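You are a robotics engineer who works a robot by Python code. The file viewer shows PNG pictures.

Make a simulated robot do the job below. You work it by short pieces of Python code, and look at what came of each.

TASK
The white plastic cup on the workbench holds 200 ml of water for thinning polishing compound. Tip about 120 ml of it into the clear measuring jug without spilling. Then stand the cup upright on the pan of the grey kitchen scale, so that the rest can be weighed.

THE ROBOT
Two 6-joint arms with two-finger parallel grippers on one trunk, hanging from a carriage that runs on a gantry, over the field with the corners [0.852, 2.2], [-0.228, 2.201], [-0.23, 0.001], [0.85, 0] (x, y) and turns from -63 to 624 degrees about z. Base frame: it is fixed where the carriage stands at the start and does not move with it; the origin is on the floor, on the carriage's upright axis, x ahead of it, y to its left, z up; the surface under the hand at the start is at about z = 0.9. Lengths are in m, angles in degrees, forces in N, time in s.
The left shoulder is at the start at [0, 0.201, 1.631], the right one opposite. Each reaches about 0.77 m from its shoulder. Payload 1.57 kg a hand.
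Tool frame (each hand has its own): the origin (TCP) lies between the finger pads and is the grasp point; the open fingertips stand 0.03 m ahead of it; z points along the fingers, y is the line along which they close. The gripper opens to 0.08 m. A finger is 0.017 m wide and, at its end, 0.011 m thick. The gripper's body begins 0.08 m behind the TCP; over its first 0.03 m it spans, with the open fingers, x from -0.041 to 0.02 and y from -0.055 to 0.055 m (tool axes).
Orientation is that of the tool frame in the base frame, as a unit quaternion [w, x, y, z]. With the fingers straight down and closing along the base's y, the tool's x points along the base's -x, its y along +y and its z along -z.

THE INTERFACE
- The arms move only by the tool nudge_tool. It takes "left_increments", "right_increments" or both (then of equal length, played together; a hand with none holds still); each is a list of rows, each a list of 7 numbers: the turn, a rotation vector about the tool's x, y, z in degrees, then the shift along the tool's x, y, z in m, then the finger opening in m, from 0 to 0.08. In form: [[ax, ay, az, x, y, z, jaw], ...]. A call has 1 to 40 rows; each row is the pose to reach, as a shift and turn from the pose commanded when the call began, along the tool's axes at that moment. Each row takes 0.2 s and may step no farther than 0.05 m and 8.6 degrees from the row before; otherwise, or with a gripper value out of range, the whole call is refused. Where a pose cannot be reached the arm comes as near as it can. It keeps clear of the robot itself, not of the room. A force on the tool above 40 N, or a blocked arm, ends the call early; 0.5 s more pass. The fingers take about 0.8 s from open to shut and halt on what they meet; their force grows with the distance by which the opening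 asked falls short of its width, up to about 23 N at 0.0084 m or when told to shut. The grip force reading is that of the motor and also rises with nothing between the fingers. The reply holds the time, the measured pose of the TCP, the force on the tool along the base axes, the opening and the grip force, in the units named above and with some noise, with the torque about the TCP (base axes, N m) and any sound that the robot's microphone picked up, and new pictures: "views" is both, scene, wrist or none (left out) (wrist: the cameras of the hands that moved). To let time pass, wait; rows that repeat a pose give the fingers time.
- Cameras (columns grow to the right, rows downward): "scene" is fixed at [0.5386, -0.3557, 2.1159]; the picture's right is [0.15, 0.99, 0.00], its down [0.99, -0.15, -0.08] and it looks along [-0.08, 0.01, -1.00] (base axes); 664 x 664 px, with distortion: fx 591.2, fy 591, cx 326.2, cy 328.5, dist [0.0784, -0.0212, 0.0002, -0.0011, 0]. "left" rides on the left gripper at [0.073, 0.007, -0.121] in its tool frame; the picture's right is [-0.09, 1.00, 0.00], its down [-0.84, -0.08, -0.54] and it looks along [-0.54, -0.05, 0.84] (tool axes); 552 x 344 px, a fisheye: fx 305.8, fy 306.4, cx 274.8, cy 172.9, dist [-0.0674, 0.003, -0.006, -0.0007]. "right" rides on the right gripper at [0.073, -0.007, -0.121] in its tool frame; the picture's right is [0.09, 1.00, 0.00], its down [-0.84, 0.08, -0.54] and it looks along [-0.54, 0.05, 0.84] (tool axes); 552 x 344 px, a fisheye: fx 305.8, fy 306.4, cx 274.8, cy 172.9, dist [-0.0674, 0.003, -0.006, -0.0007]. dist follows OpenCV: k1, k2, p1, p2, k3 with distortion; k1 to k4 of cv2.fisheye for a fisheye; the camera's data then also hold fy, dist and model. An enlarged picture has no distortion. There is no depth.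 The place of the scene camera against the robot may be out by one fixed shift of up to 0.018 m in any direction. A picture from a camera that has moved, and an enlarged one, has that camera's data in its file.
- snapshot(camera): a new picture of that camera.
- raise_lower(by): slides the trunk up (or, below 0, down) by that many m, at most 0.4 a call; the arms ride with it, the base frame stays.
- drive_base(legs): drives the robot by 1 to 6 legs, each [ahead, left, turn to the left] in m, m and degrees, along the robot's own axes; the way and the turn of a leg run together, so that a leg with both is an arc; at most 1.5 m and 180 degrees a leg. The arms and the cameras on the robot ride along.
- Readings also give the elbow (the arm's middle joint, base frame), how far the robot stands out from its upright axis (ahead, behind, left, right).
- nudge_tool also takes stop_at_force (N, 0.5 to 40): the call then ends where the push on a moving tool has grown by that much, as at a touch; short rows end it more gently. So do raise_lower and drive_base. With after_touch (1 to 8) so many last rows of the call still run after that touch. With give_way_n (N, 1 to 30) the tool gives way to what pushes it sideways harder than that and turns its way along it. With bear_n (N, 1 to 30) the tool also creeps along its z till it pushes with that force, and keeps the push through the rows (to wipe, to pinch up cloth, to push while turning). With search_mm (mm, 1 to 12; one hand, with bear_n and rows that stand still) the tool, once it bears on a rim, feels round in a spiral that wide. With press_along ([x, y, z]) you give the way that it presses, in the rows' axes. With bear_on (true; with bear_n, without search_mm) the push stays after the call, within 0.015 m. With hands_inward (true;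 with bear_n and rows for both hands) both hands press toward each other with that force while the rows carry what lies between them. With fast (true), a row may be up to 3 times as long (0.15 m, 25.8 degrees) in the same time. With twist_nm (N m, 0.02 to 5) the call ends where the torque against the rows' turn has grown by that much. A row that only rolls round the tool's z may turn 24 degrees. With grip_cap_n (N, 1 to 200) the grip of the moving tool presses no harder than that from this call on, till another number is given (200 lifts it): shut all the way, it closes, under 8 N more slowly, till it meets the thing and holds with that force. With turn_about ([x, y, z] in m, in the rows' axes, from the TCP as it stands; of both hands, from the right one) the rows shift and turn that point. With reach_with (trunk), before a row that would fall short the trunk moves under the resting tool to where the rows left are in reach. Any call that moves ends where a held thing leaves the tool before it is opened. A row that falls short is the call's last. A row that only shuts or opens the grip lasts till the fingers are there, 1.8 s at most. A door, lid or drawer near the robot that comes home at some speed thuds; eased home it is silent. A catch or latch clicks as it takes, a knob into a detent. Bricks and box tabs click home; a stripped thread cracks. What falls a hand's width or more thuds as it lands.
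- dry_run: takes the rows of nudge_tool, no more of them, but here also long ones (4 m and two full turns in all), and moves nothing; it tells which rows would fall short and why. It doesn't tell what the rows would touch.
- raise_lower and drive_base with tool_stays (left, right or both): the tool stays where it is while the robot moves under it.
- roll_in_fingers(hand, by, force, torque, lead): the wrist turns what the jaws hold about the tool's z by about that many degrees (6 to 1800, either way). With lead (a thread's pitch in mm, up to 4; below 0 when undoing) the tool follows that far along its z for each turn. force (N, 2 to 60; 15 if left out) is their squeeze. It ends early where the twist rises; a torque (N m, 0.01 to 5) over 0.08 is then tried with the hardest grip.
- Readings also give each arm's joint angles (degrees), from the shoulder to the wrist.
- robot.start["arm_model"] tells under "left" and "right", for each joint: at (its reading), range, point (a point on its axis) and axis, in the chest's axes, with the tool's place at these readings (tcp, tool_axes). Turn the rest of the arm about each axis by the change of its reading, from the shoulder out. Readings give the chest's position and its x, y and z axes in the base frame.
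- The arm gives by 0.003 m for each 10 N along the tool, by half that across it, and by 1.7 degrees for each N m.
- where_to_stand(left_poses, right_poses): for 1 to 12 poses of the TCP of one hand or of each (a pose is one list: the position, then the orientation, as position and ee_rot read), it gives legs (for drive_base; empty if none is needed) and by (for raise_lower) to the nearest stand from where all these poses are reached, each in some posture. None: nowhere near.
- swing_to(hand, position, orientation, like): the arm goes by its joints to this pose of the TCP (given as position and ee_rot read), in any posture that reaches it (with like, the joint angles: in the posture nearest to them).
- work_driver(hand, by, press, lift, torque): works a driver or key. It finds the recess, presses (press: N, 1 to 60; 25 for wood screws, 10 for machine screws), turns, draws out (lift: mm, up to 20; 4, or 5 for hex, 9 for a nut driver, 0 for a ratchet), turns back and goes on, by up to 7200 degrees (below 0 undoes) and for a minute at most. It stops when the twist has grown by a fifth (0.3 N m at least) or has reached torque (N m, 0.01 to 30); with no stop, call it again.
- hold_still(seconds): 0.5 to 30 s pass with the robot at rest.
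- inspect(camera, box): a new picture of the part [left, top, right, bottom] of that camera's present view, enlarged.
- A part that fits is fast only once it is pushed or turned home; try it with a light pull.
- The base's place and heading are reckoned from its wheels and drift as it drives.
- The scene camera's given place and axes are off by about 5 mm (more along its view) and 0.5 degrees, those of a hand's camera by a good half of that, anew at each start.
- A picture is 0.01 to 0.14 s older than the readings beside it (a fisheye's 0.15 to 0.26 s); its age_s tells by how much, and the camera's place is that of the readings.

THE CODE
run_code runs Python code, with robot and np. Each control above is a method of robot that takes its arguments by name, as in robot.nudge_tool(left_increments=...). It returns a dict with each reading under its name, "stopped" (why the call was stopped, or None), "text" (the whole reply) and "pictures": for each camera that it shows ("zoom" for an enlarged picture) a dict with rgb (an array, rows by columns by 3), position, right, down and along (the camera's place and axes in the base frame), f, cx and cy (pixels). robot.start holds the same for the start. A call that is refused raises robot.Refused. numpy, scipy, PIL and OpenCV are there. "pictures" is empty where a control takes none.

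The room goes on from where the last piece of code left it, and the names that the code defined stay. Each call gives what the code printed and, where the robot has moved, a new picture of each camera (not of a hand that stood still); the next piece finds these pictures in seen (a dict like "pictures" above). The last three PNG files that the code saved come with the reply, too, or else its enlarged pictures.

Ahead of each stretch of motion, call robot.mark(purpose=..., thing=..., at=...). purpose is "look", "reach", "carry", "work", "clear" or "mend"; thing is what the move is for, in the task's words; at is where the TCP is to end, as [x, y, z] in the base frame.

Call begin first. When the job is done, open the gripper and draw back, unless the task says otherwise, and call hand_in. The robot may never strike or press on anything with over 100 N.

Request:
begin()

```text
The code runs in /workdir/runs/start0.
t: 0.0
left_position: [0.2292, 0.1987, 1.0009]
left_ee_rot: [0.248, 0.0, 0.969, 0.0]
left_wrist_force: [-0.2, 0.3, -0.4]
left_wrist_torque: [0.04, 0.02, 0.01]
left_grip_width: 0.0799
left_gripper_force: 0.1
left_joint angles: [-0.5, -20.0, 0.0, 82.6, -0.4, -33.9, 0.8]
left_elbow: [-0.0758, 0.2035, 1.3317]
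right_position: [0.308, -0.3772, 1.0]
right_ee_rot: [0.001, -0.001, 1.0, 0.0]
right_wrist_force: [-0.5, 0.3, -0.2]
right_wrist_torque: [0.01, -0.03, -0.03]
right_grip_width: 0.0801
right_gripper_force: 0.1
right_joint angles: [30.1, 30.9, 0.0, 23.6, 0.0, -54.6, -30.1]
right_elbow: [0.1584, -0.2898, 1.3897]
trunk travel left (down, up): [-0.631, 0.005]
robot x, y, heading: [-0.0004, 0.0006, 0.1]
stands out: [0.359, 0.133, 0.263, 0.433]
chest position: [0.001, 0.0009, 1.6312]
chest axes: [[1.0, 0.0, 0.0], [0.0, 1.0, 0.0], [0.0, 0.0, 1.0]]
at 0 s; pictures: scene, right, left
```

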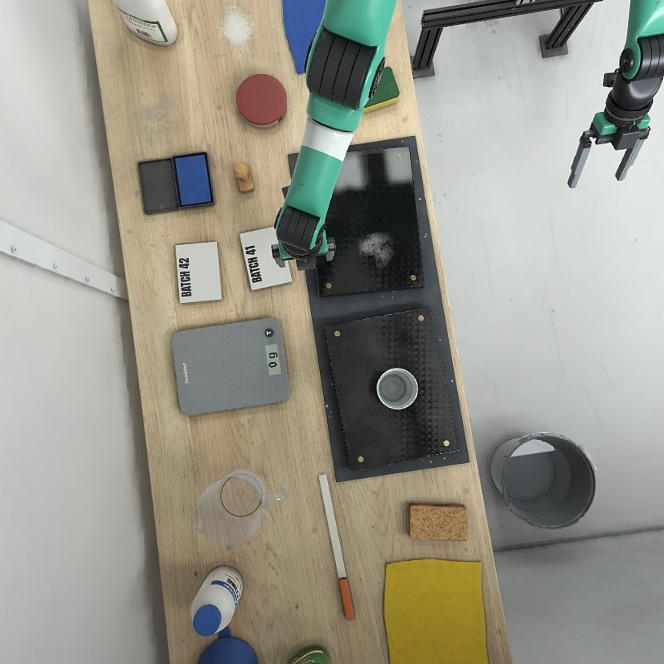

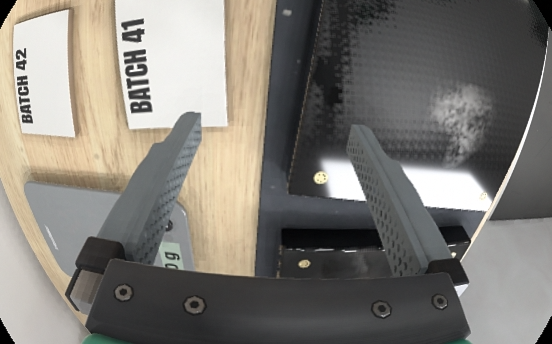

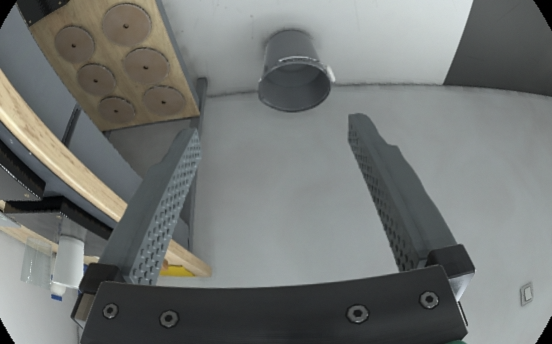

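```python
import json
print(robot.start.keys())
for k,v in robot.start.items():
    if k not in ('pictures','text'): print(k, v)
for c,p in robot.start['pictures'].items():
    print(c,{k:(v if k!='rgb' else v.shape) for k,v in p.items()})
from PIL import Image
r=robot.inspect(camera='scene',box=[340,330,460,450]); Image.fromarray(r['pictures']['zoom']['rgb']).save('cup.png'); print({k:v for k,v in r['pictures']['zoom'].items() if k!='rgb'})
zc=r['pictures']['zoom']
r=robot.inspect(camera='scene',box=[180,440,310,570]); Image.fromarray(r['pictures']['zoom']['rgb']).save('jug.png'); zj=r['pictures']['zoom']
r=robot.inspect(camera='scene',box=[160,295,305,440]); Image.fromarray(r['pictures']['zoom']['rgb']).save('scale.png'); zs=r['pictures']['zoom']
```

```text
dict_keys(['stopped', 'text', 't', 'left_position', 'left_ee_rot', 'left_wrist_force', 'left_wrist_torque', 'left_grip_width', 'left_gripper_force', 'left_joint angles', 'left_elbow', 'right_position', 'right_ee_rot', 'right_wrist_force', 'right_wrist_torque', 'right_grip_width', 'right_gripper_force', 'right_joint angles', 'right_elbow', 'trunk travel left (down, up)', 'robot x, y, heading', 'stands out', 'chest position', 'chest axes', 'pictures', 'arm_model'])
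stopped None
t 0.0
left_position [0.2292, 0.1987, 1.0009]
left_ee_rot [0.248, 0.0, 0.969, 0.0]
left_wrist_force [-0.2, 0.3, -0.4]
left_wrist_torque [0.04, 0.02, 0.01]
left_grip_width 0.0799
left_gripper_force 0.1
left_joint angles [-0.5, -20.0, 0.0, 82.6, -0.4, -33.9, 0.8]
left_elbow [-0.0758, 0.2035, 1.3317]
right_position [0.308, -0.3772, 1.0]
right_ee_rot [0.001, -0.001, 1.0, 0.0]
right_wrist_force [-0.5, 0.3, -0.2]
right_wrist_torque [0.01, -0.03, -0.03]
right_grip_width 0.0801
right_gripper_force 0.1
right_joint angles [30.1, 30.9, 0.0, 23.6, 0.0, -54.6, -30.1]
right_elbow [0.1584, -0.2898, 1.3897]
trunk travel left (down, up) [-0.631, 0.005]
robot x, y, heading [-0.0004, 0.0006, 0.1]
stands out [0.359, 0.133, 0.263, 0.433]
chest position [0.001, 0.0009, 1.6312]
chest axes [[1.0, 0.0, 0.0], [0.0, 1.0, 0.0], [0.0, 0.0, 1.0]]
arm_model {'left': {'at': [-0.51, -20.0, 0.0, 82.63, -0.38, -33.93, 0.76], 'range': [[-107.0, 107.0], [-66.0, 124.0], [0.0, 0.0], [2.0, 147.0], [-164.0, 164.0], [-55.0, 115.0], [-172.0, 172.0]], 'point': [[0.0, 0.1996, 0.0952], [0.0, 0.1996, 0.0], [-0.0311, 0.1998, -0.0854], [-0.0722, 0.2002, -0.296], [-0.0207, 0.1998, -0.3603], [0.1212, 0.1985, -0.4338], [0.1549, 0.1984, -0.4952]], 'axis': [[0.0, 0.0, 1.0], [-0.0089, -1.0, 0.0], [0.0, 0.0, 0.0], [-0.0089, -1.0, 0.0], [-0.888, 0.0079, 0.4597], [-0.012, -0.9999, -0.0059], [-0.4802, 0.0006, 0.8772]], 'slides': [False, False, False, False, False, False, False], 'tcp': [0.2293, 0.1984, -0.6312], 'tool_axes': [[-0.8772, 0.0, -0.4802], [0.0003, 1.0, -0.0005], [0.4802, -0.0006, -0.8772]]}, 'right': {'at': [30.06, 30.93, 0.0, 23.64, -0.01, -54.57, -30.06], 'range': [[-107.0, 107.0], [-66.0, 124.0], [0.0, 0.0], [2.0, 147.0], [-164.0, 164.0], [-55.0, 115.0], [-172.0, 172.0]], 'point': [[0.0, -0.1996, 0.0952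], [0.0, -0.1996, 0.0], [0.0404, -0.223, -0.0779], [0.1595, -0.2919, -0.2426], [0.1958, -0.3129, -0.3135], [0.3086, -0.3782, -0.4062], [0.3086, -0.3782, -0.4762]], 'axis': [[0.0, 0.0, -1.0], [-0.5009, -0.8655, 0.0], [0.0, 0.0, 0.0], [-0.5009, -0.8655, 0.0], [0.7052, -0.4081, -0.5797], [-0.5008, -0.8655, 0.0001], [-0.0001, -0.0001, -1.0]], 'slides': [False, False, False, False, False, False, False], 'tcp': [0.3086, -0.3782, -0.6312], 'tool_axes': [[-1.0, 0.0, 0.0001], [0.0, 1.0, -0.0001], [-0.0001, -0.0001, -1.0]]}}
scene {'position': array([ 0.5386, -0.3557,  2.1159]), 'right': array([0.1466, 0.9892, 0.    ]), 'down': array([ 0.9862, -0.1461, -0.078 ]), 'along': array([-0.0772,  0.0114, -0.997 ]), 'f': 591.2, 'cx': 326.2, 'cy': 328.5, 'fy': 591.0, 'dist': array([ 0.0784, -0.0212,  0.0002, -0.0011,  0.    ]), 'model': 'radial', 'age_s': 0.082, 'rgb': (664, 664, 3)}
right {'position': array([ 0.2346, -0.3839,  1.1209]), 'right': array([-9.180e-02,  9.958e-01, -5.000e-04]), 'down': array([0.8374, 0.0775, 0.541 ]), 'along': array([ 0.5387,  0.0493, -0.841 ]), 'f': 305.8, 'cx': 274.8, 'cy': 172.9, 'fy': 306.4, 'dist': array([-0.0674,  0.003 , -0.006 , -0.0007]), 'model': 'fisheye', 'age_s': 0.247, 'rgb': (344, 552, 3)}
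left {'position': array([0.1072, 0.2058, 1.0713]), 'right': array([0.0821, 0.9957, 0.0442]), 'down': array([ 0.473 , -0.0781,  0.8776]), 'along': array([ 0.8772, -0.0512, -0.4774]), 'f': 305.8, 'cx': 274.8, 'cy': 172.9, 'fy': 306.4, 'dist': array([-0.0674,  0.003 , -0.006 , -0.0007]), 'model': 'fisheye', 'age_s': 0.207, 'rgb': (344, 552, 3)}
{'position': array([ 0.5386, -0.3557,  2.1159]), 'right': array([0.1466, 0.9892, 0.    ]), 'down': array([ 0.9862, -0.1461, -0.078 ]), 'along': array([-0.0772,  0.0114, -0.997 ]), 'f': 3280.3, 'cx': -76.4, 'cy': -8.3, 'age_s': 0.082}
at 0 s; pictures: cup.png, jug.png, scale.png
```

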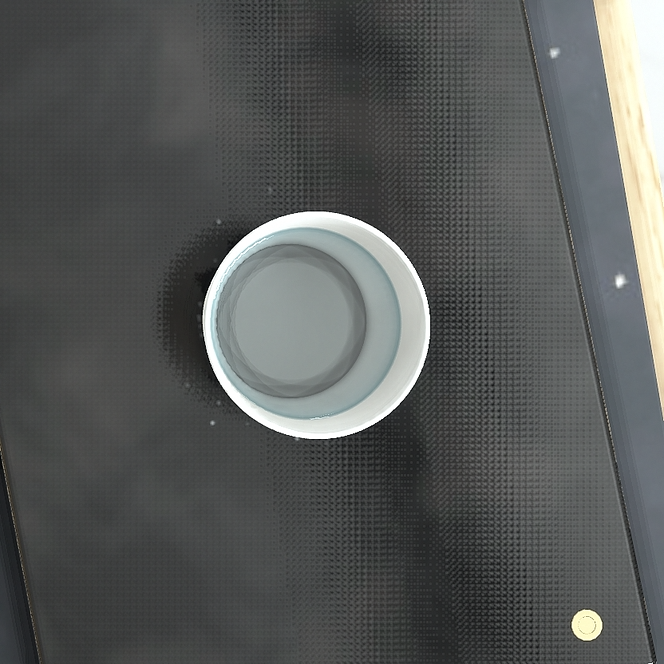

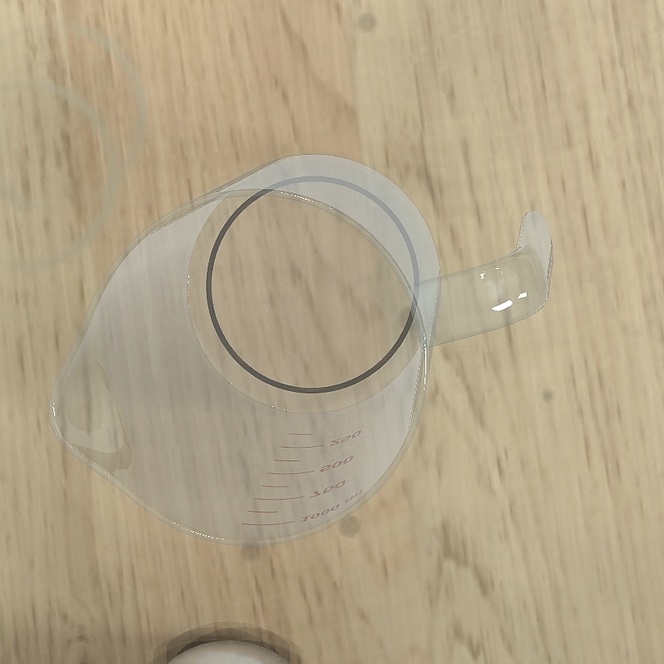

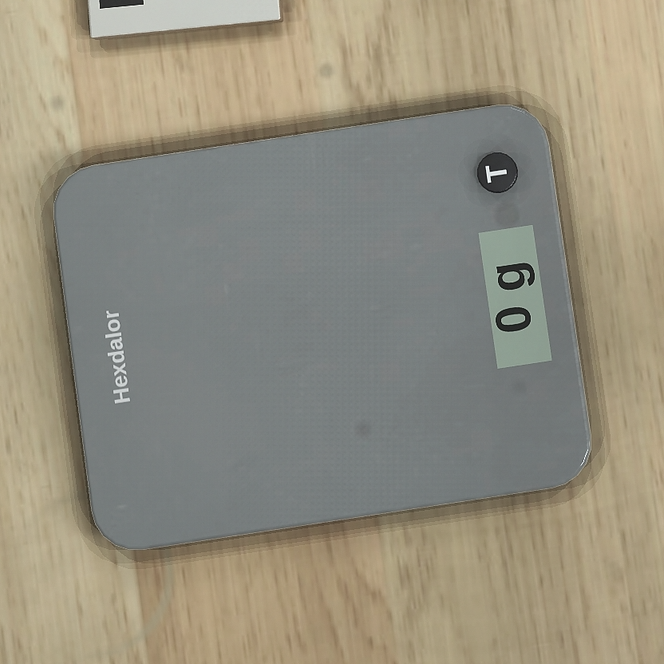

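```python
import cv2
r=robot.inspect(camera='left',box=[0,190,130,320]); zl=r['pictures']['zoom']; Image.fromarray(zl['rgb']).save('l1.png'); print({k:v for k,v in zl.items() if k!='rgb'}, zl['rgb'].shape)
r=robot.inspect(camera='left',box=[10,220,100,310]); zl2=r['pictures']['zoom']; Image.fromarray(zl2['rgb']).save('l2.png'); print({k:v for k,v in zl2.items() if k!='rgb'}, zl2['rgb'].shape)
Image.fromarray(robot.start['pictures']['scene']['rgb']).resize((1328,1328),Image.LANCZOS).save('sc.png')
```

```text
{'position': array([0.1072, 0.2058, 1.0713]), 'right': array([0.0821, 0.9957, 0.0442]), 'down': array([ 0.473 , -0.0781,  0.8776]), 'along': array([ 0.8772, -0.0512, -0.4774]), 'f': 265.1, 'cx': 568.2, 'cy': -16.6, 'age_s': 0.207} (552, 552, 3)
{'position': array([0.1072, 0.2058, 1.0713]), 'right': array([0.0821, 0.9957, 0.0442]), 'down': array([ 0.473 , -0.0781,  0.8776]), 'along': array([ 0.8772, -0.0512, -0.4774]), 'f': 599.7, 'cx': 953.9, 'cy': -24.9, 'age_s': 0.207} (552, 552, 3)
at 0 s; pictures: l1.png, l2.png, sc.png
```

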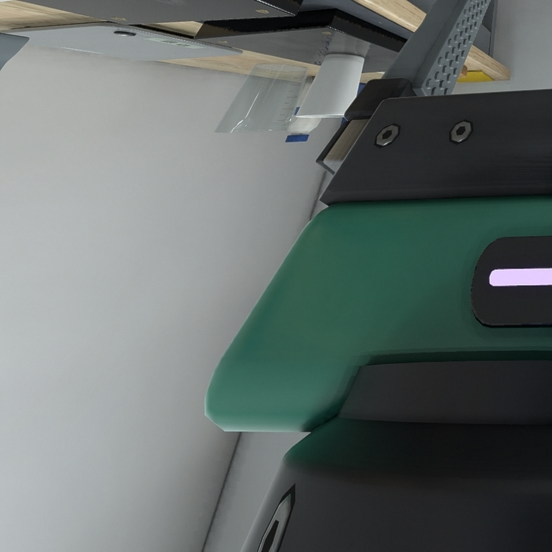

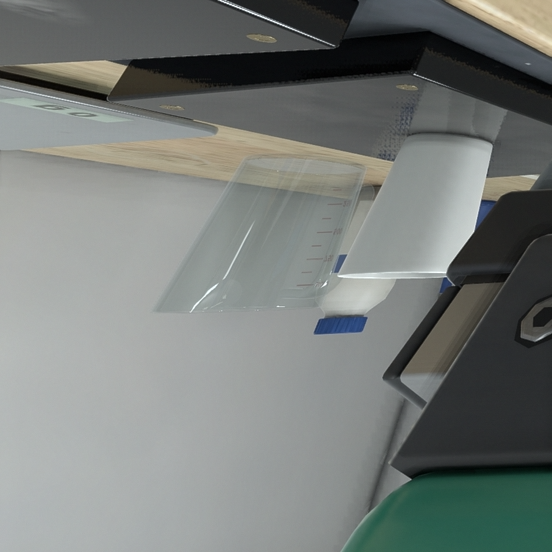

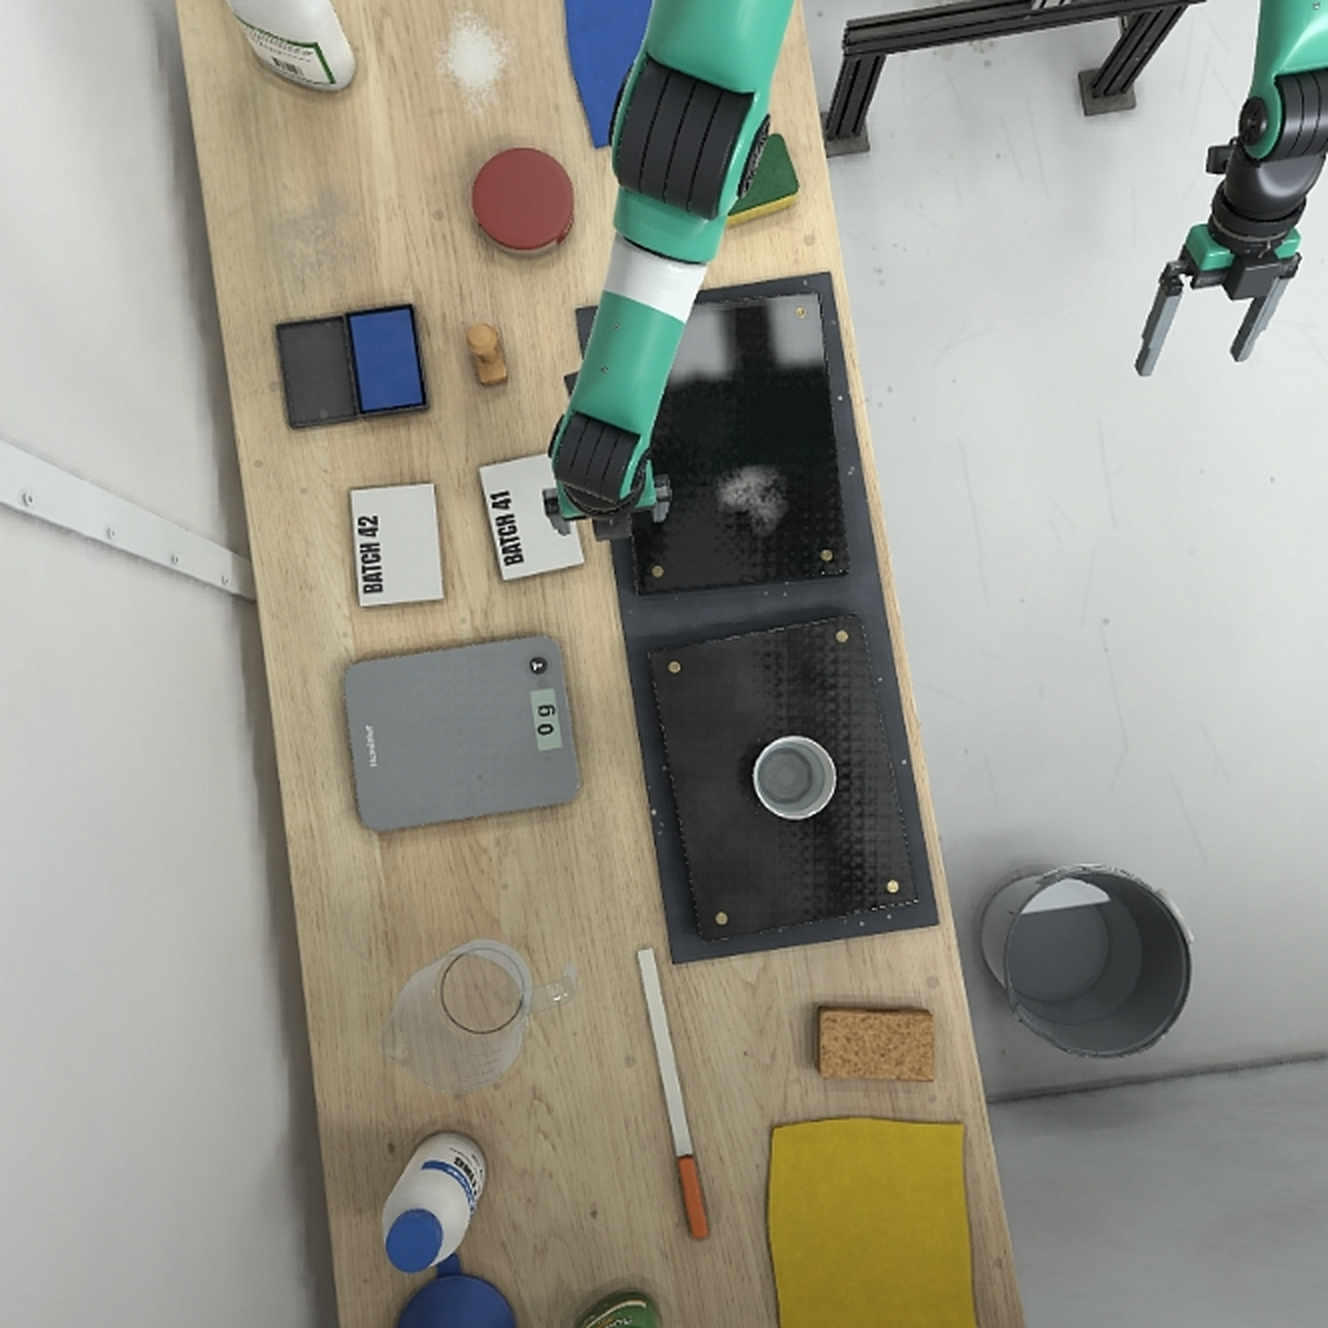

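```python
from scipy.spatial.transform import Rotation as Rot
from scipy.optimize import least_squares
def Kmat(p): return np.array([[p['f'],0,p['cx']],[0,p.get('fy',p['f']),p['cy']],[0,0,1.]])
def Rcam(p): return np.array([p['right'],p['down'],p['along']],float)
def ray(p,u,v):
    pt=np.array([[[u,v]]],float)
    m=p.get('model')
    if m=='fisheye':
        x=(u-p['cx'])/p['f']; y=(v-p['cy'])/p['fy']; rd=np.hypot(x,y); th=rd; k=p['dist']
        for i in range(50):
            f=th*(1+k[0]*th**2+k[1]*th**4+k[2]*th**6+k[3]*th**8)-rd
            d=1+3*k[0]*th**2+5*k[1]*th**4+7*k[2]*th**6+9*k[3]*th**8
            th-=f/d
        c=np.array([np.sin(th)*x/max(rd,1e-9),np.sin(th)*y/max(rd,1e-9),np.cos(th)])
    elif m=='radial':
        x,y=cv2.undistortPoints(pt,Kmat(p),np.array(p['dist']))[0,0]; c=np.array([x,y,1])
    else:
        c=np.array([(u-p['cx'])/p['f'],(v-p['cy'])/p['f'],1])
    d=Rcam(p).T@c
    return np.array(p['position'],float),d/np.linalg.norm(d)
def proj(p,P):
    P=np.atleast_2d(np.array(P,float)); c=(P-np.array(p['position']))@Rcam(p).T
    m=p.get('model')
    if m=='fisheye':
        r=np.hypot(c[:,0],c[:,1]); th=np.arctan2(r,c[:,2]); k=p['dist']
        td=th*(1+k[0]*th**2+k[1]*th**4+k[2]*th**6+k[3]*th**8)
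        return np.c_[p['cx']+p['f']*td*c[:,0]/r, p['cy']+p['fy']*td*c[:,1]/r]
    if m=='radial':
        return cv2.projectPoints(c,np.zeros(3),np.zeros(3),Kmat(p),np.array(p['dist']))[0][:,0]
    return np.c_[p['cx']+p['f']*c[:,0]/c[:,2],p['cy']+p['f']*c[:,1]/c[:,2]]
def onz(p,u,v,z):
    o,d=ray(p,u,v); return o+d*(z-o[2])/d[2]
def tri(rays):
    A=np.zeros((3,3));b=np.zeros(3)
    for o,d in rays:
        M=np.eye(3)-np.outer(d,d);A+=M;b+=M@o
    P=np.linalg.solve(A,b)
    return P,[round(float(np.linalg.norm(np.cross(P-o,d))),4) for o,d in rays]
np.set_printoptions(precision=4,suppress=True)
S0=robot.start['pictures']['scene'];R0=robot.start['pictures']['right'];L0=robot.start['pictures']['left']
def s2(u,v): return ray(S0,(u+.5)/2-.5,(v+.5)/2-.5)
print('pin A',tri([s2(657,571),ray(R0,320,177),ray(zl2,261,38)]))
print('pin A',tri([s2(657,571),ray(R0,320,177)]))
print('pin B',tri([s2(826,555),ray(R0,483,195)]))
print('pin C',tri([s2(674,667),ray(R0,304,264)]), tri([s2(674,667),ray(zl2,172,107)]))
print('pin D',tri([s2(842,636),ray(zl2,406,87)]))
print('pin ? B',tri([s2(826,555),ray(zl2,261,38)]))
print('card corner',tri([s2(583,563),ray(R0,227,126)]),tri([s2(504,580),ray(R0,127,129)]))
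print('T',tri([s2(538,665),ray(R0,169,226)]))
for z in (0.9,0.92,0.93): print(z,'cup base',onz(zc,291,321,z),'jug base',onz(zj,313,284,z), 'scale',onz(zs,322,326,z))
for z in (1.0,1.02,1.04): print(z,'cup rim',onz(zc,317,325,z), np.linalg.norm(onz(zc,203,325,z)-onz(zc,430,325,z)))
```

```text
pin A (array([ 0.3947, -0.3105,  0.8927]), [0.0416, 0.0205, 0.0558])
pin A (array([ 0.361 , -0.3307,  0.9224]), [0.006, 0.006])
pin B (array([ 0.3694, -0.1532,  0.9201]), [0.0016, 0.0016])
pin C (array([ 0.4603, -0.3284,  0.9275]), [0.006, 0.006]) (array([ 0.4547, -0.3261,  0.9371]), [0.0061, 0.0061])
pin D (array([ 0.4484, -0.1571,  0.9383]), [0.0073, 0.0073])
pin ? B (array([ 0.3656, -0.1588,  0.9384]), [0.0063, 0.0063])
card corner (array([ 0.3357, -0.4059,  0.9015]), [0.0069, 0.0069]) (array([ 0.3397, -0.4879,  0.9142]), [0.0084, 0.0084])
T (array([ 0.4349, -0.4627,  0.9176]), [0.0044, 0.0044])
0.9 cup base [ 0.5848 -0.2256  0.9   ] jug base [ 0.7507 -0.5589  0.9   ] scale [ 0.4923 -0.5465  0.9   ]
0.92 cup base [ 0.5841 -0.2277  0.92  ] jug base [ 0.7472 -0.5555  0.92  ] scale [ 0.4931 -0.5433  0.92  ]
0.93 cup base [ 0.5837 -0.2288  0.93  ] jug base [ 0.7455 -0.5538  0.93  ] scale [ 0.4935 -0.5418  0.93  ]
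1.0 cup rim [ 0.5837 -0.2278  1.    ] 0.07684322197668948
1.02 cup rim [ 0.5829 -0.2301  1.02  ] 0.07546597989448338
1.04 cup rim [ 0.5821 -0.2324  1.04  ] 0.07408873781227725
at 0 s; pictures: none, as the robot has not moved
```

```python
def q2R(q): return Rot.from_quat([q[1],q[2],q[3],q[0]]).as_matrix()
def R2q(R):
    q=Rot.from_matrix(R).as_quat(); return [float(q[3]),float(q[0]),float(q[1]),float(q[2])]
def draw(p,pts,name,col=(255,0,0),scale=1,rad=2):
    im=p['rgb'].copy()
    if scale!=1: im=cv2.resize(im,None,fx=scale,fy=scale,interpolation=cv2.INTER_CUBIC)
    for u,v in proj(p,pts):
        if np.isfinite(u) and abs(u)<1e5 and abs(v)<1e5: cv2.circle(im,(int(round((u+.5)*scale-.5)),int(round((v+.5)*scale-.5))),rad,col,-1)
    Image.fromarray(im).save(name)
st=robot.start
RL=q2R(st['left_ee_rot']);PL=np.array(st['left_position'])
RR=q2R(st['right_ee_rot']);PR=np.array(st['right_position'])
tips=lambda P,R:[P+R@np.array([0,s*0.0455,0.03]) for s in(-1,1)]
z1=robot.inspect(camera='scene',box=[550,90,664,204])['pictures']['zoom']
draw(z1,tips(PL,RL),'a.png')
z2=robot.inspect(camera='scene',box=[245,195,355,305])['pictures']['zoom']
draw(z2,tips(PR,RR),'b.png')
draw(R0,tips(PR,RR),'c.png',scale=2)
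print(proj(z1,tips(PL,RL)),proj(z2,tips(PR,RR)))
```

```text
[[ 85.5107 555.3639]
 [353.9663 516.2693]] [[181.4756 410.1457]
 [458.8893 369.0073]]
at 0 s; pictures: a.png, b.png, c.png
```

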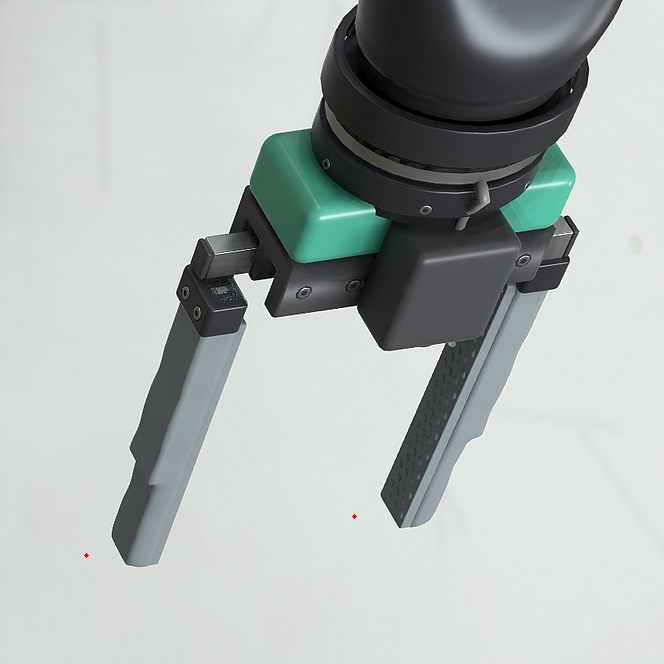

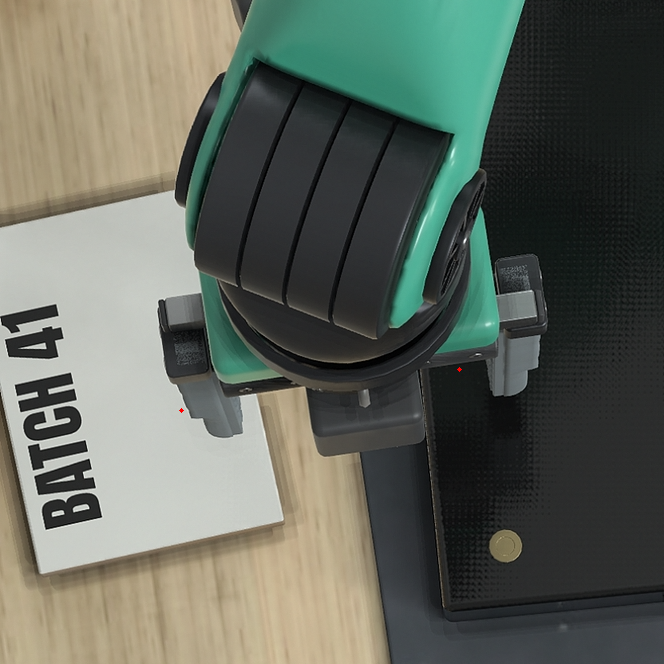

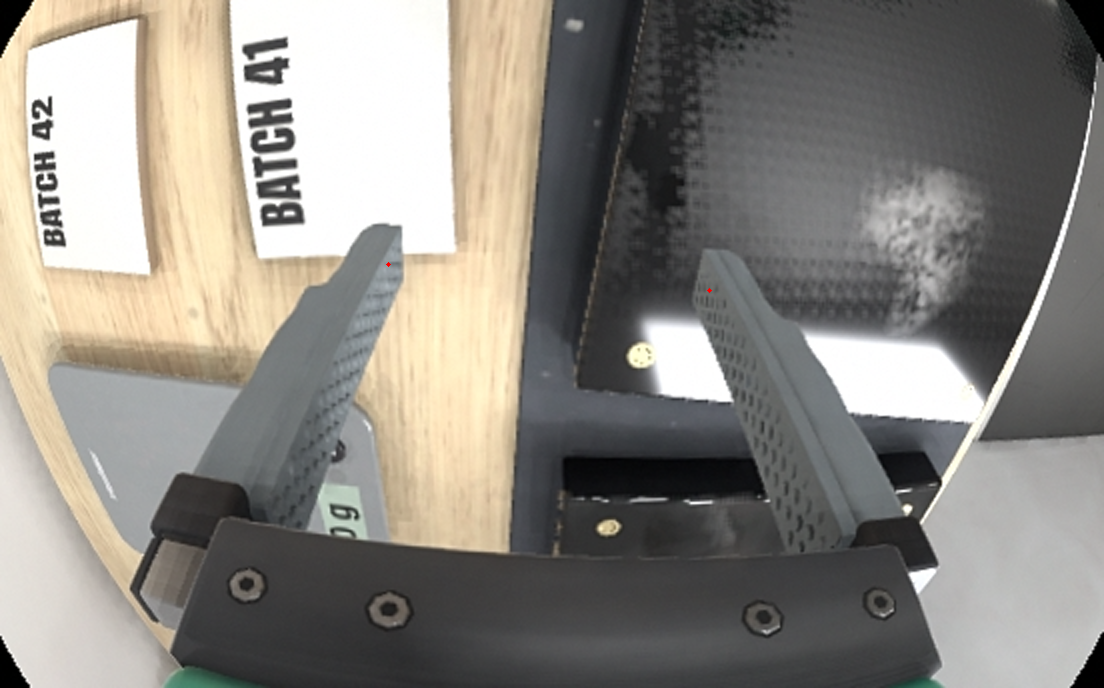

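```python
def zoom(cam,box,name=None):
    z=robot.inspect(camera=cam,box=box)['pictures']['zoom']
    if name: Image.fromarray(z['rgb']).save(name)
    return z
zl3=zoom('left',[45,228,95,278],'a.png')
zl4=zoom('left',[15,232,70,287],'b.png')
zr1=zoom('right',[270,140,500,300],'c.png')
for z in (zl3,zl4,zr1): print({k:(v if k!='rgb' else v.shape) for k,v in z.items()})
```

```text
{'position': array([0.1072, 0.2058, 1.0713]), 'right': array([0.0821, 0.9957, 0.0442]), 'down': array([ 0.473 , -0.0781,  0.8776]), 'along': array([ 0.8772, -0.0512, -0.4774]), 'f': 1444.6, 'cx': 1562.6, 'cy': -235.5, 'age_s': 0.207, 'rgb': (552, 552, 3)}
{'position': array([0.1072, 0.2058, 1.0713]), 'right': array([0.0821, 0.9957, 0.0442]), 'down': array([ 0.473 , -0.0781,  0.8776]), 'along': array([ 0.8772, -0.0512, -0.4774]), 'f': 961.2, 'cx': 1365.8, 'cy': -140.8, 'age_s': 0.207, 'rgb': (552, 552, 3)}
{'position': array([ 0.2346, -0.3839,  1.1209]), 'right': array([-0.0918,  0.9958, -0.0005]), 'down': array([0.8374, 0.0775, 0.541 ]), 'along': array([ 0.5387,  0.0493, -0.841 ]), 'f': 500.4, 'cx': 8.2, 'cy': 158.1, 'age_s': 0.247, 'rgb': (552, 552, 3)}
at 0 s; pictures: a.png, b.png, c.png
```

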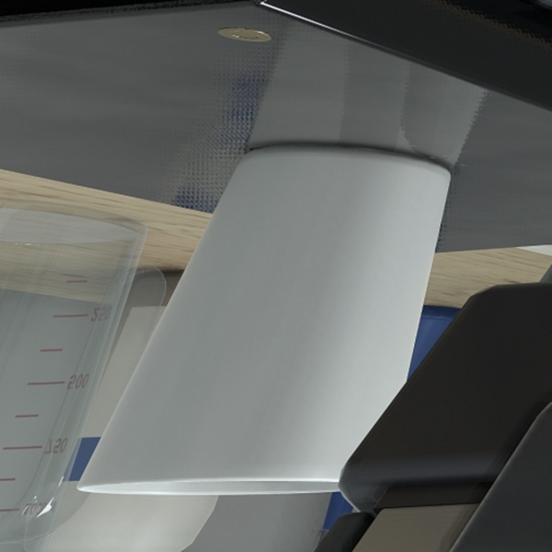

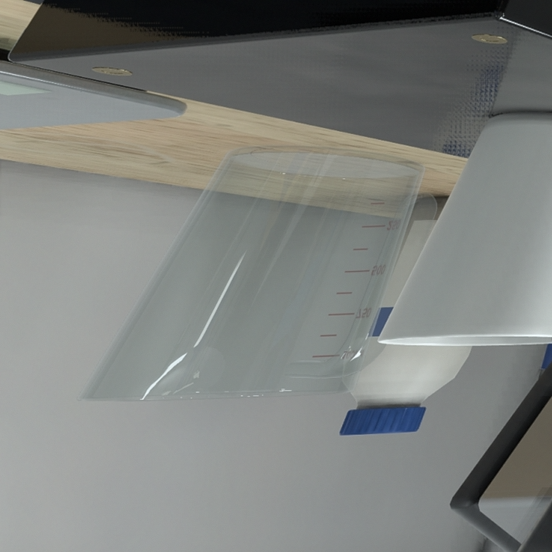

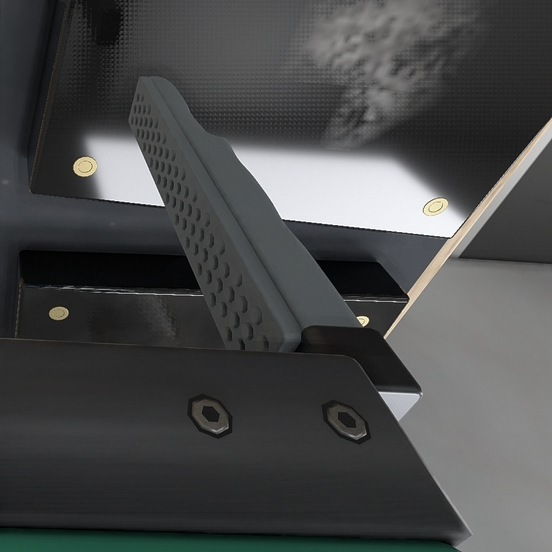

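```python
zs1=zoom('scene',[315,240,435,360],'a.png')
zs2=zoom('scene',[165,215,305,355],'b.png')
zr2=zoom('right',[0,0,250,250],'c.png')
print(robot.hold_still(seconds=3)['text'])
```

```text
t: 3.0
left_position: [0.2292, 0.1987, 1.0009]
left_ee_rot: [0.248, 0.0, 0.969, 0.0]
left_wrist_force: [-0.3, 0.2, -0.6]
left_mean force: [-0.03, -0.1, -0.09]
left_wrist_torque: [0.02, -0.02, 0.01]
left_grip_width: 0.0799
left_gripper_force: 0.1
left_joint angles: [-0.5, -20.0, 0.0, 82.6, -0.4, -33.9, 0.8]
left_elbow: [-0.0758, 0.2035, 1.3317]
right_position: [0.308, -0.3771, 1.0]
right_ee_rot: [0.001, -0.001, 1.0, 0.0]
right_wrist_force: [-0.3, 0.4, 0.7]
right_mean force: [0.15, -0.03, -0.06]
right_wrist_torque: [0.02, 0.0, -0.02]
right_grip_width: 0.0801
right_gripper_force: 0.1
right_joint angles: [30.1, 30.9, 0.0, 23.6, 0.0, -54.6, -30.1]
right_elbow: [0.1584, -0.2898, 1.3897]
trunk travel left (down, up): [-0.631, 0.005]
robot x, y, heading: [-0.0004, 0.0006, 0.1]
stands out: [0.359, 0.133, 0.263, 0.433]
chest position: [0.001, 0.0009, 1.6312]
chest axes: [[1.0, 0.0, 0.0], [0.0, 1.0, 0.0], [0.0, 0.0, 1.0]]
at 3 s; pictures: scene, a.png, b.png, c.png
```

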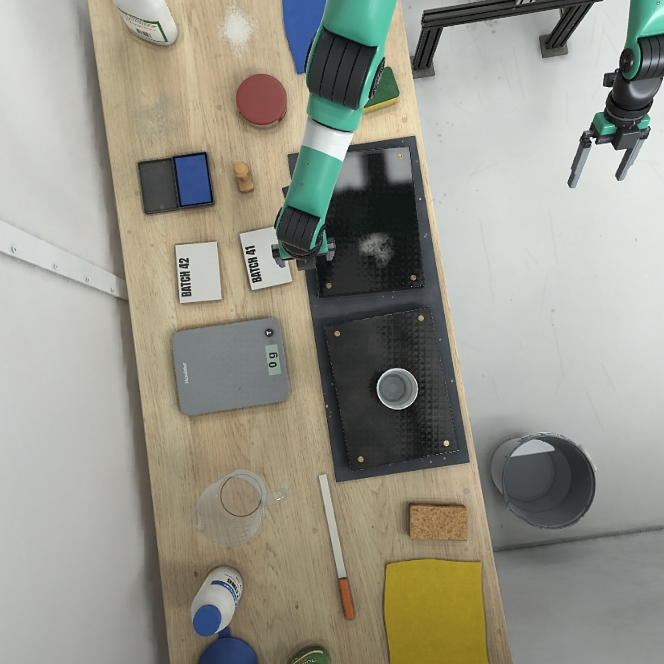

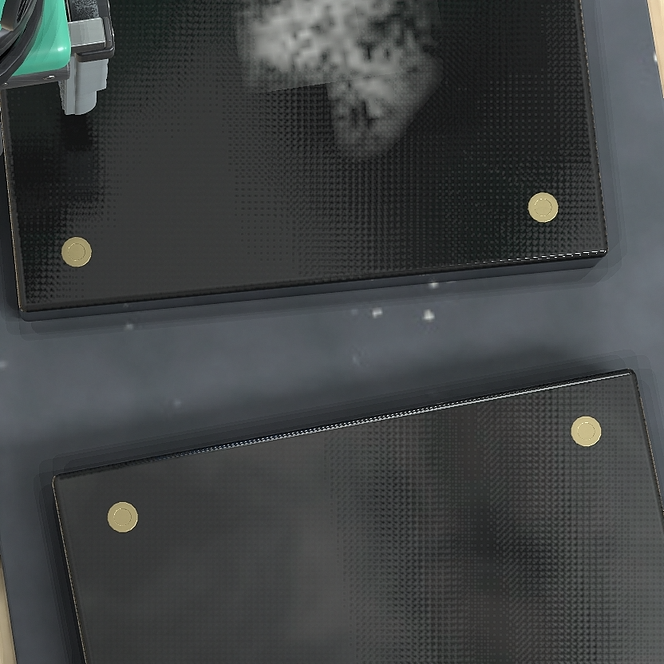

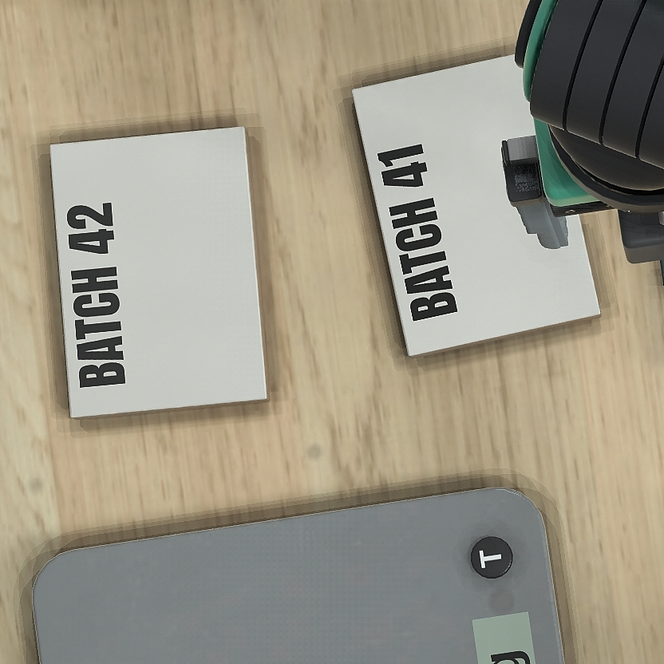

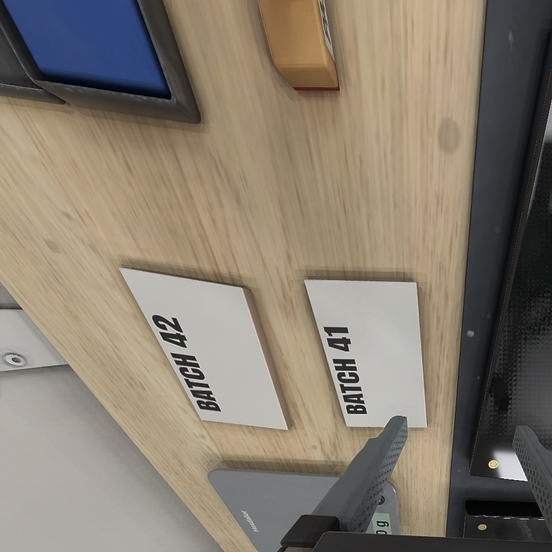

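```python
def adj(p,dp,dr):
    q=dict(p); R=Rot.from_rotvec(np.radians(dr)).as_matrix()
    q['position']=np.array(p['position'])+dp
    for k in('right','down','along'): q[k]=R@np.array(p[k])
    return q
obs=[('A','s',zs1,76,252),('A','r',zr1,85,167),('A','r',zr2,493,464),
('B','s',zs1,543,207),('B','r',zr1,435,207),('B','l',zl2,261,38),
('C','s',zs1,122.5,517),('C','r',zr1,59,313),('C','l',zl4,113,72),
('D','s',zs1,586,431),('D','l',zl3,244,35),('D','l',zl4,490,39),
('c1','s',zs2,51,143),('c2','s',zs2,244,127),('c3','s',zs2,267,399),('c4','s',zs2,70,417),
('c1','r',zr2,120,268),('c2','r',zr2,243,287),('c3','r',zr2,287,429),('c4','r',zr2,201,421),
('c5','s',zs2,352,89),('c6','s',zs2,599,314),('c7','s',zs2,408,355),
('c5','r',zr2,304,280),('c6','r',zr2,426,427),('c7','r',zr2,346,427),
('T','s',zs2,491.5,557)]
names=['A','B','C','D','c1','c2','c3','c4','c5','c6','c7']
obs=[o for o in obs if o[0] in names]
zidx={'A':0,'B':0,'C':1,'D':1}
def circ(c,r,n=360):
    a=np.linspace(0,2*np.pi,n,endpoint=False); return np.c_[c[0]+r*np.cos(a),c[1]+r*np.sin(a),np.full(n,c[2])]
def dcurve(uv,pt):
    a=uv;b=np.roll(uv,-1,0);ab=b-a;t=np.clip(((pt-a)*ab).sum(1)/(ab*ab).sum(1),0,1);d=a+t[:,None]*ab-pt
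    i=np.argmin((d*d).sum(1));return (ab[i,0]*d[i,1]-ab[i,1]*d[i,0])/np.linalg.norm(ab[i])
def unpack(x):
    cams={'s':(x[0:3],x[3:6]),'r':(x[6:9],x[9:12]),'l':(x[12:15],x[15:18])}
    zz=x[18:21]; P={n:np.r_[x[21+2*i:23+2*i],zz[zidx.get(n,2)]] for i,n in enumerate(names)}
    return cams,zz,P,x[43:48],x[48:54]
def res(x):
    cams,zz,P,cup,jug=unpack(x); r=[]
    A=lambda c,p:adj(p,*cams[c])
    r+=list(x[0:3]/0.012)+list(x[3:6]/0.4)+list(x[6:9]/0.003)+list(x[9:12]/0.3)+list(x[12:15]/0.003)+list(x[15:18]/0.3)
    for n,c,p,u,v in obs: r+=list((proj(A(c,p),P[n])[0]-[u,v])/1.5)
    r+=list((proj(A('s',z1),tips(PL,RL))-[[136,552],[407,513]]).ravel()/6)
    r+=list((proj(A('s',z2),tips(PR,RR))-[[218,422],[509,383]]).ravel()/6)
    cx,cy,h,rt,rb=cup
    top=circ([cx,cy,zz[1]+h],rt);bot=circ([cx,cy,zz[1]+0.001],rb)
    uv=proj(A('s',zc),top)
    for pt in[(203,325),(430.5,325),(317,211),(317,439)]: r.append(dcurve(uv,np.array(pt))/1)
    uv=proj(A('l',zl3),top)
    r.append((uv[:,0].min()-77)/1.5)
    for pt in[(200,495),(280,494),(220,479),(320,480)]: r.append(dcurve(uv,np.array(pt))/2)
    uv=proj(A('l',zl3),bot)
    r+=[(uv[:,0].min()-243)/2,(uv[:,0].max()-451)/2,(uv[:,1].min()-146)/2]
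    jx,jy,jz,jh,jrt,jrb=jug
    top=circ([jx,jy,jz+jh],jrt);bot=circ([jx,jy,jz],jrb)
    uv=proj(A('s',zj),bot)
    for pt in[(187,285),(440,280),(312,155),(290,410)]: r.append(dcurve(uv,np.array(pt))/2)
    uv=proj(A('s',zj),top)
    for pt in[(255,189),(255,545),(432,370),(385,245),(380,495),(140,236)]: r.append(dcurve(uv,np.array(pt))/2)
    uv=proj(A('l',zl4),bot)
    r+=[(uv[:,0].min()-228)/2,(uv[:,0].max()-423)/2,(uv[:,1].min()-146)/2]
    uv=proj(A('l',zl4),top)
    r+=[(uv[np.argmin(uv[:,0]),1]-400)/2]
    r.append((zz[2]-jz-0.004)/0.003)
    return np.array(r)
x0=np.r_[np.zeros(18),0.92,0.93,0.905,np.concatenate([onz(*[o for o in obs if o[0]==n and o[1]=='s'][0][2:],0.92)[:2] for n in names]),0.58,-0.24,0.11,0.0375,0.028,0.745,-0.57,0.9,0.16,0.056,0.05]
sol=least_squares(res,x0,x_scale=np.r_[[.01]*3,[.4]*3,[.003]*3,[.3]*3,[.003]*3,[.3]*3,[.003]*36])
cams,zz,P,cup,jug=unpack(sol.x)
print(cams,zz,P,cup,jug,sep='\n');print(np.round(sol.fun,1))
sd=np.sqrt(np.diag(np.linalg.inv(sol.jac.T@sol.jac)));print(sd[18:21],sd[43:])
```

```text
{'s': (array([-0.0066, -0.0131, -0.0078]), array([-0.0468,  0.0097, -0.1878])), 'r': (array([0.0014, 0.0003, 0.0001]), array([ 0.2708, -0.0742, -0.2811])), 'l': (array([ 0.0008,  0.0001, -0.0008]), array([ 0.0401, -0.1445, -0.0861]))}
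[0.9358 0.936  0.9108]
{'A': array([ 0.3568, -0.3381,  0.9358]), 'B': array([ 0.3656, -0.169 ,  0.9358]), 'C': array([ 0.4542, -0.336 ,  0.936 ]), 'D': array([ 0.4483, -0.1668,  0.936 ]), 'c1': array([ 0.2241, -0.6342,  0.9108]), 'c2': array([ 0.229 , -0.5507,  0.9108]), 'c3': array([ 0.348 , -0.5572,  0.9108]), 'c4': array([ 0.3435, -0.6417,  0.9108]), 'c5': array([ 0.2198, -0.5023,  0.9108]), 'c6': array([ 0.333 , -0.4108,  0.9108]), 'c7': array([ 0.3385, -0.4946,  0.9108])}
[ 0.5755 -0.2469  0.0999  0.0369  0.0285]
[ 0.741  -0.5708  0.9042  0.1426  0.0599  0.0491]
[-0.6 -1.1 -0.7 -0.1  0.  -0.5  0.5  0.1  0.   0.9 -0.2 -0.9  0.3  0.
 -0.3  0.1 -0.5 -0.3  0.2  0.1 -0.3 -0.2  0.2  0.1 -0.4 -0.3  0.1  0.1
  0.4  0.1  0.3  0.  -0.3  0.3 -0.2 -0.1 -0.4 -0.2  0.7 -0.2 -0.6  0.
  0.1  0.5  0.  -0.5 -0.3 -0.2  0.   0.4  0.  -0.6 -0.3  0.8  0.5  0.6
  0.2 -1.  -0.1  0.  -0.1 -0.2 -0.   0.2  0.1 -0.   0.1  0.5  0.2 -0.5
  0.1  0.8  0.   0.6  0.9 -0.2 -1.1 -0.8 -0.4 -0.  -0.1  0.2 -0.4 -0.4
 -0.5 -0.5 -0.  -0.1 -0.1  0.2 -0.8  0.7  0.   0.1  0.1  0.8 -0.5 -0.
 -0.9  0.5  0.1  0.3  0.9 -0.3  0.9]
[0.0024 0.0024 0.0029] [0.0014 0.0014 0.0007 0.0002 0.0004 0.0023 0.0021 0.0032 0.0015 0.0005
 0.0004]
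at 3 s; pictures: none, as the robot has not moved
```

```python
AM=robot.start['arm_model']['right']
JI=[0,1,3,4,5,6]
def fk(q6,chest,full=False):
    R=np.eye(3);t=np.zeros(3);pts=[]
    for qi,j in zip(q6,JI):
        ax=np.array(AM['axis'][j]);ax=ax/np.linalg.norm(ax);p=np.array(AM['point'][j])
        pts.append(R@p+t+chest)
        Rj=Rot.from_rotvec(ax*np.radians(qi-AM['at'][j])).as_matrix()
        t=R@(p-Rj@p)+t;R=R@Rj
    P=R@np.array(AM['tcp'])+t+chest;Rt=R@np.array(AM['tool_axes']).T
    return (P,Rt,pts) if full else (P,Rt)
LO=np.array([AM['range'][j][0] for j in JI]);HI=np.array([AM['range'][j][1] for j in JI])
def ik(P,R,chest,q0):
    def f(q):
        p,r=fk(q,chest);return np.r_[(p-P)*1000,np.degrees(Rot.from_matrix(r@R.T).as_rotvec())*3]
    s=least_squares(f,np.clip(q0,LO+1e-3,HI-1e-3),bounds=(LO,HI),max_nfev=60);return s.x,np.linalg.norm(s.fun)
def Rtool(yaw,pitch):
    y,p=np.radians([yaw,pitch]);z=np.array([np.cos(y)*np.cos(p),np.sin(y)*np.cos(p),-np.sin(p)]);yy=np.array([-np.sin(y),np.cos(y),0]);return np.c_[np.cross(yy,z),yy,z]
print(Rtool(0,90))
CUP=np.array([0.5755,-0.2469,0.936]);JUG=np.array([0.741,-0.571,1.047]);HG=0.058
SC=onz(adj(zs,*cams['s']),322,326,0.922);print('scale',SC)
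def pourpose(yaw,pitch,tilt,lip,hg=HG,bias=0):
    d=np.array([np.cos(np.radians(yaw+90-bias)),np.sin(np.radians(yaw+90-bias)),0]);ax=np.cross([0,0,1],d)
    Rr=Rot.from_rotvec(ax*np.radians(tilt)).as_matrix()
    return lip-Rr@(d*0.037+np.array([0,0,0.1-hg])),Rr@Rtool(yaw,pitch),d
for bx in (0.2,0.3,0.4):
  for dz in (-0.08,-0.14):
    ch=np.array([bx,0,1.631+dz]);print('bx',bx,'dz',dz)
    for nm,(P,R) in [('pre',(CUP+[0,0,HG]-0.1*Rtool(-45,27)[:,2],Rtool(-45,27))),('grasp',(CUP+[0,0,HG],Rtool(-45,27))),('p0',pourpose(-75,27,0,JUG+[-0.07,-0.02,0.05])[:2]),('p65',pourpose(-75,27,65,JUG+[-0.02,-0.005,0.045])[:2]),('scale',(SC+[0,0,HG],Rtool(-85,27)))]:
        best=None
        for q0 in ([0,0,60,60,50,-40],[0,0,60,-60,50,40]):
            q,e=ik(P,R,ch,np.array(q0,float))
            if best is None or e<best[1]-0.1: best=(q,e)
        print('  ',nm,np.round(best[0]),round(best[1],1))
for i in range(3):
    r=robot.hold_still(seconds=10);print(r['right_mean force'],r['left_mean force'])
```

```text
[[-1. -0.  0.]
 [ 0.  1.  0.]
 [-0.  0. -1.]]
scale [ 0.486  -0.5557  0.922 ]
bx 0.2 dz -0.08
   pre [-43.  -3.  74. 115.  80. -75.] 0.0
   grasp [-22.   8.  48. 102.  57. -65.] 0.0
   p0 [ 31.  42.  14.  95.  32. -71.] 35.8
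   p65 [  23.   47.   14.   97.   54. -132.] 81.6
   scale [ 32.  27.  14.  83.  43. -49.] 14.7
bx 0.2 dz -0.14
   pre [-43.  -6.  94. 117.  87. -89.] 0.0
   grasp [-22.  -0.  75. 113.  63. -87.] 0.0
   p0 [ 29.  46.  14.  99.  39. -76.] 5.2
   p65 [  21.   51.   14.   98.   61. -136.] 58.5
   scale [ 30.  14.  52. 106.  49. -81.] 0.0
bx 0.3 dz -0.08
   pre [-66. -14.  85. 123.  99. -64.] 0.0
   grasp [-35. -10.  69. 109.  69. -65.] 0.0
   p0 [ 36.  24.  41. 102.  35. -84.] 0.0
   p65 [  25.   42.   14.   92.   63. -126.] 34.2
   scale [ 43.   6.  46.  85.  37. -62.] 0.0
bx 0.3 dz -0.14
   pre [-66. -18. 103. 120. 106. -76.] 0.0
   grasp [-35. -17.  91. 114.  75. -80.] 0.0
   p0 [  36.   17.   68.  125.   43. -114.] 0.0
   p65 [  23.   46.   14.   94.   70. -130.] 9.6
   scale [ 43.  -3.  75. 111.  40. -94.] 0.0
bx 0.4 dz -0.08
   pre [ 79. -59.  87. -49.  42.  24.] 0.0
   grasp [-70. -21.  77. 126.  93. -49.] 0.0
   p0 [  49.    5.   70.  120.   27. -110.] 0.0
   p65 [  29.   26.   36.   91.   68. -131.] 0.0
   scale [ 66.  -6.  61.  67.  18. -57.] 0.0
bx 0.4 dz -0.14
   pre [ 77. -66. 100. -52.  40.  30.] 12.2
   grasp [-70. -27.  98. 125. 102. -60.] 0.0
   p0 [  49.    2.   89.  139.   37. -133.] 0.0
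   p65 [  29.   17.   66.   99.   70. -154.] 0.0
   scale [  66.  -14.   85.  119.   19. -112.] 0.0
[0.01, 0.03, 0.0] [0.0, 0.01, -0.04]
[0.01, -0.08, -0.03] [0.03, 0.0, 0.01]
[-0.01, 0.05, 0.04] [-0.03, 0.07, -0.01]
at 33 s; pictures: scene
```

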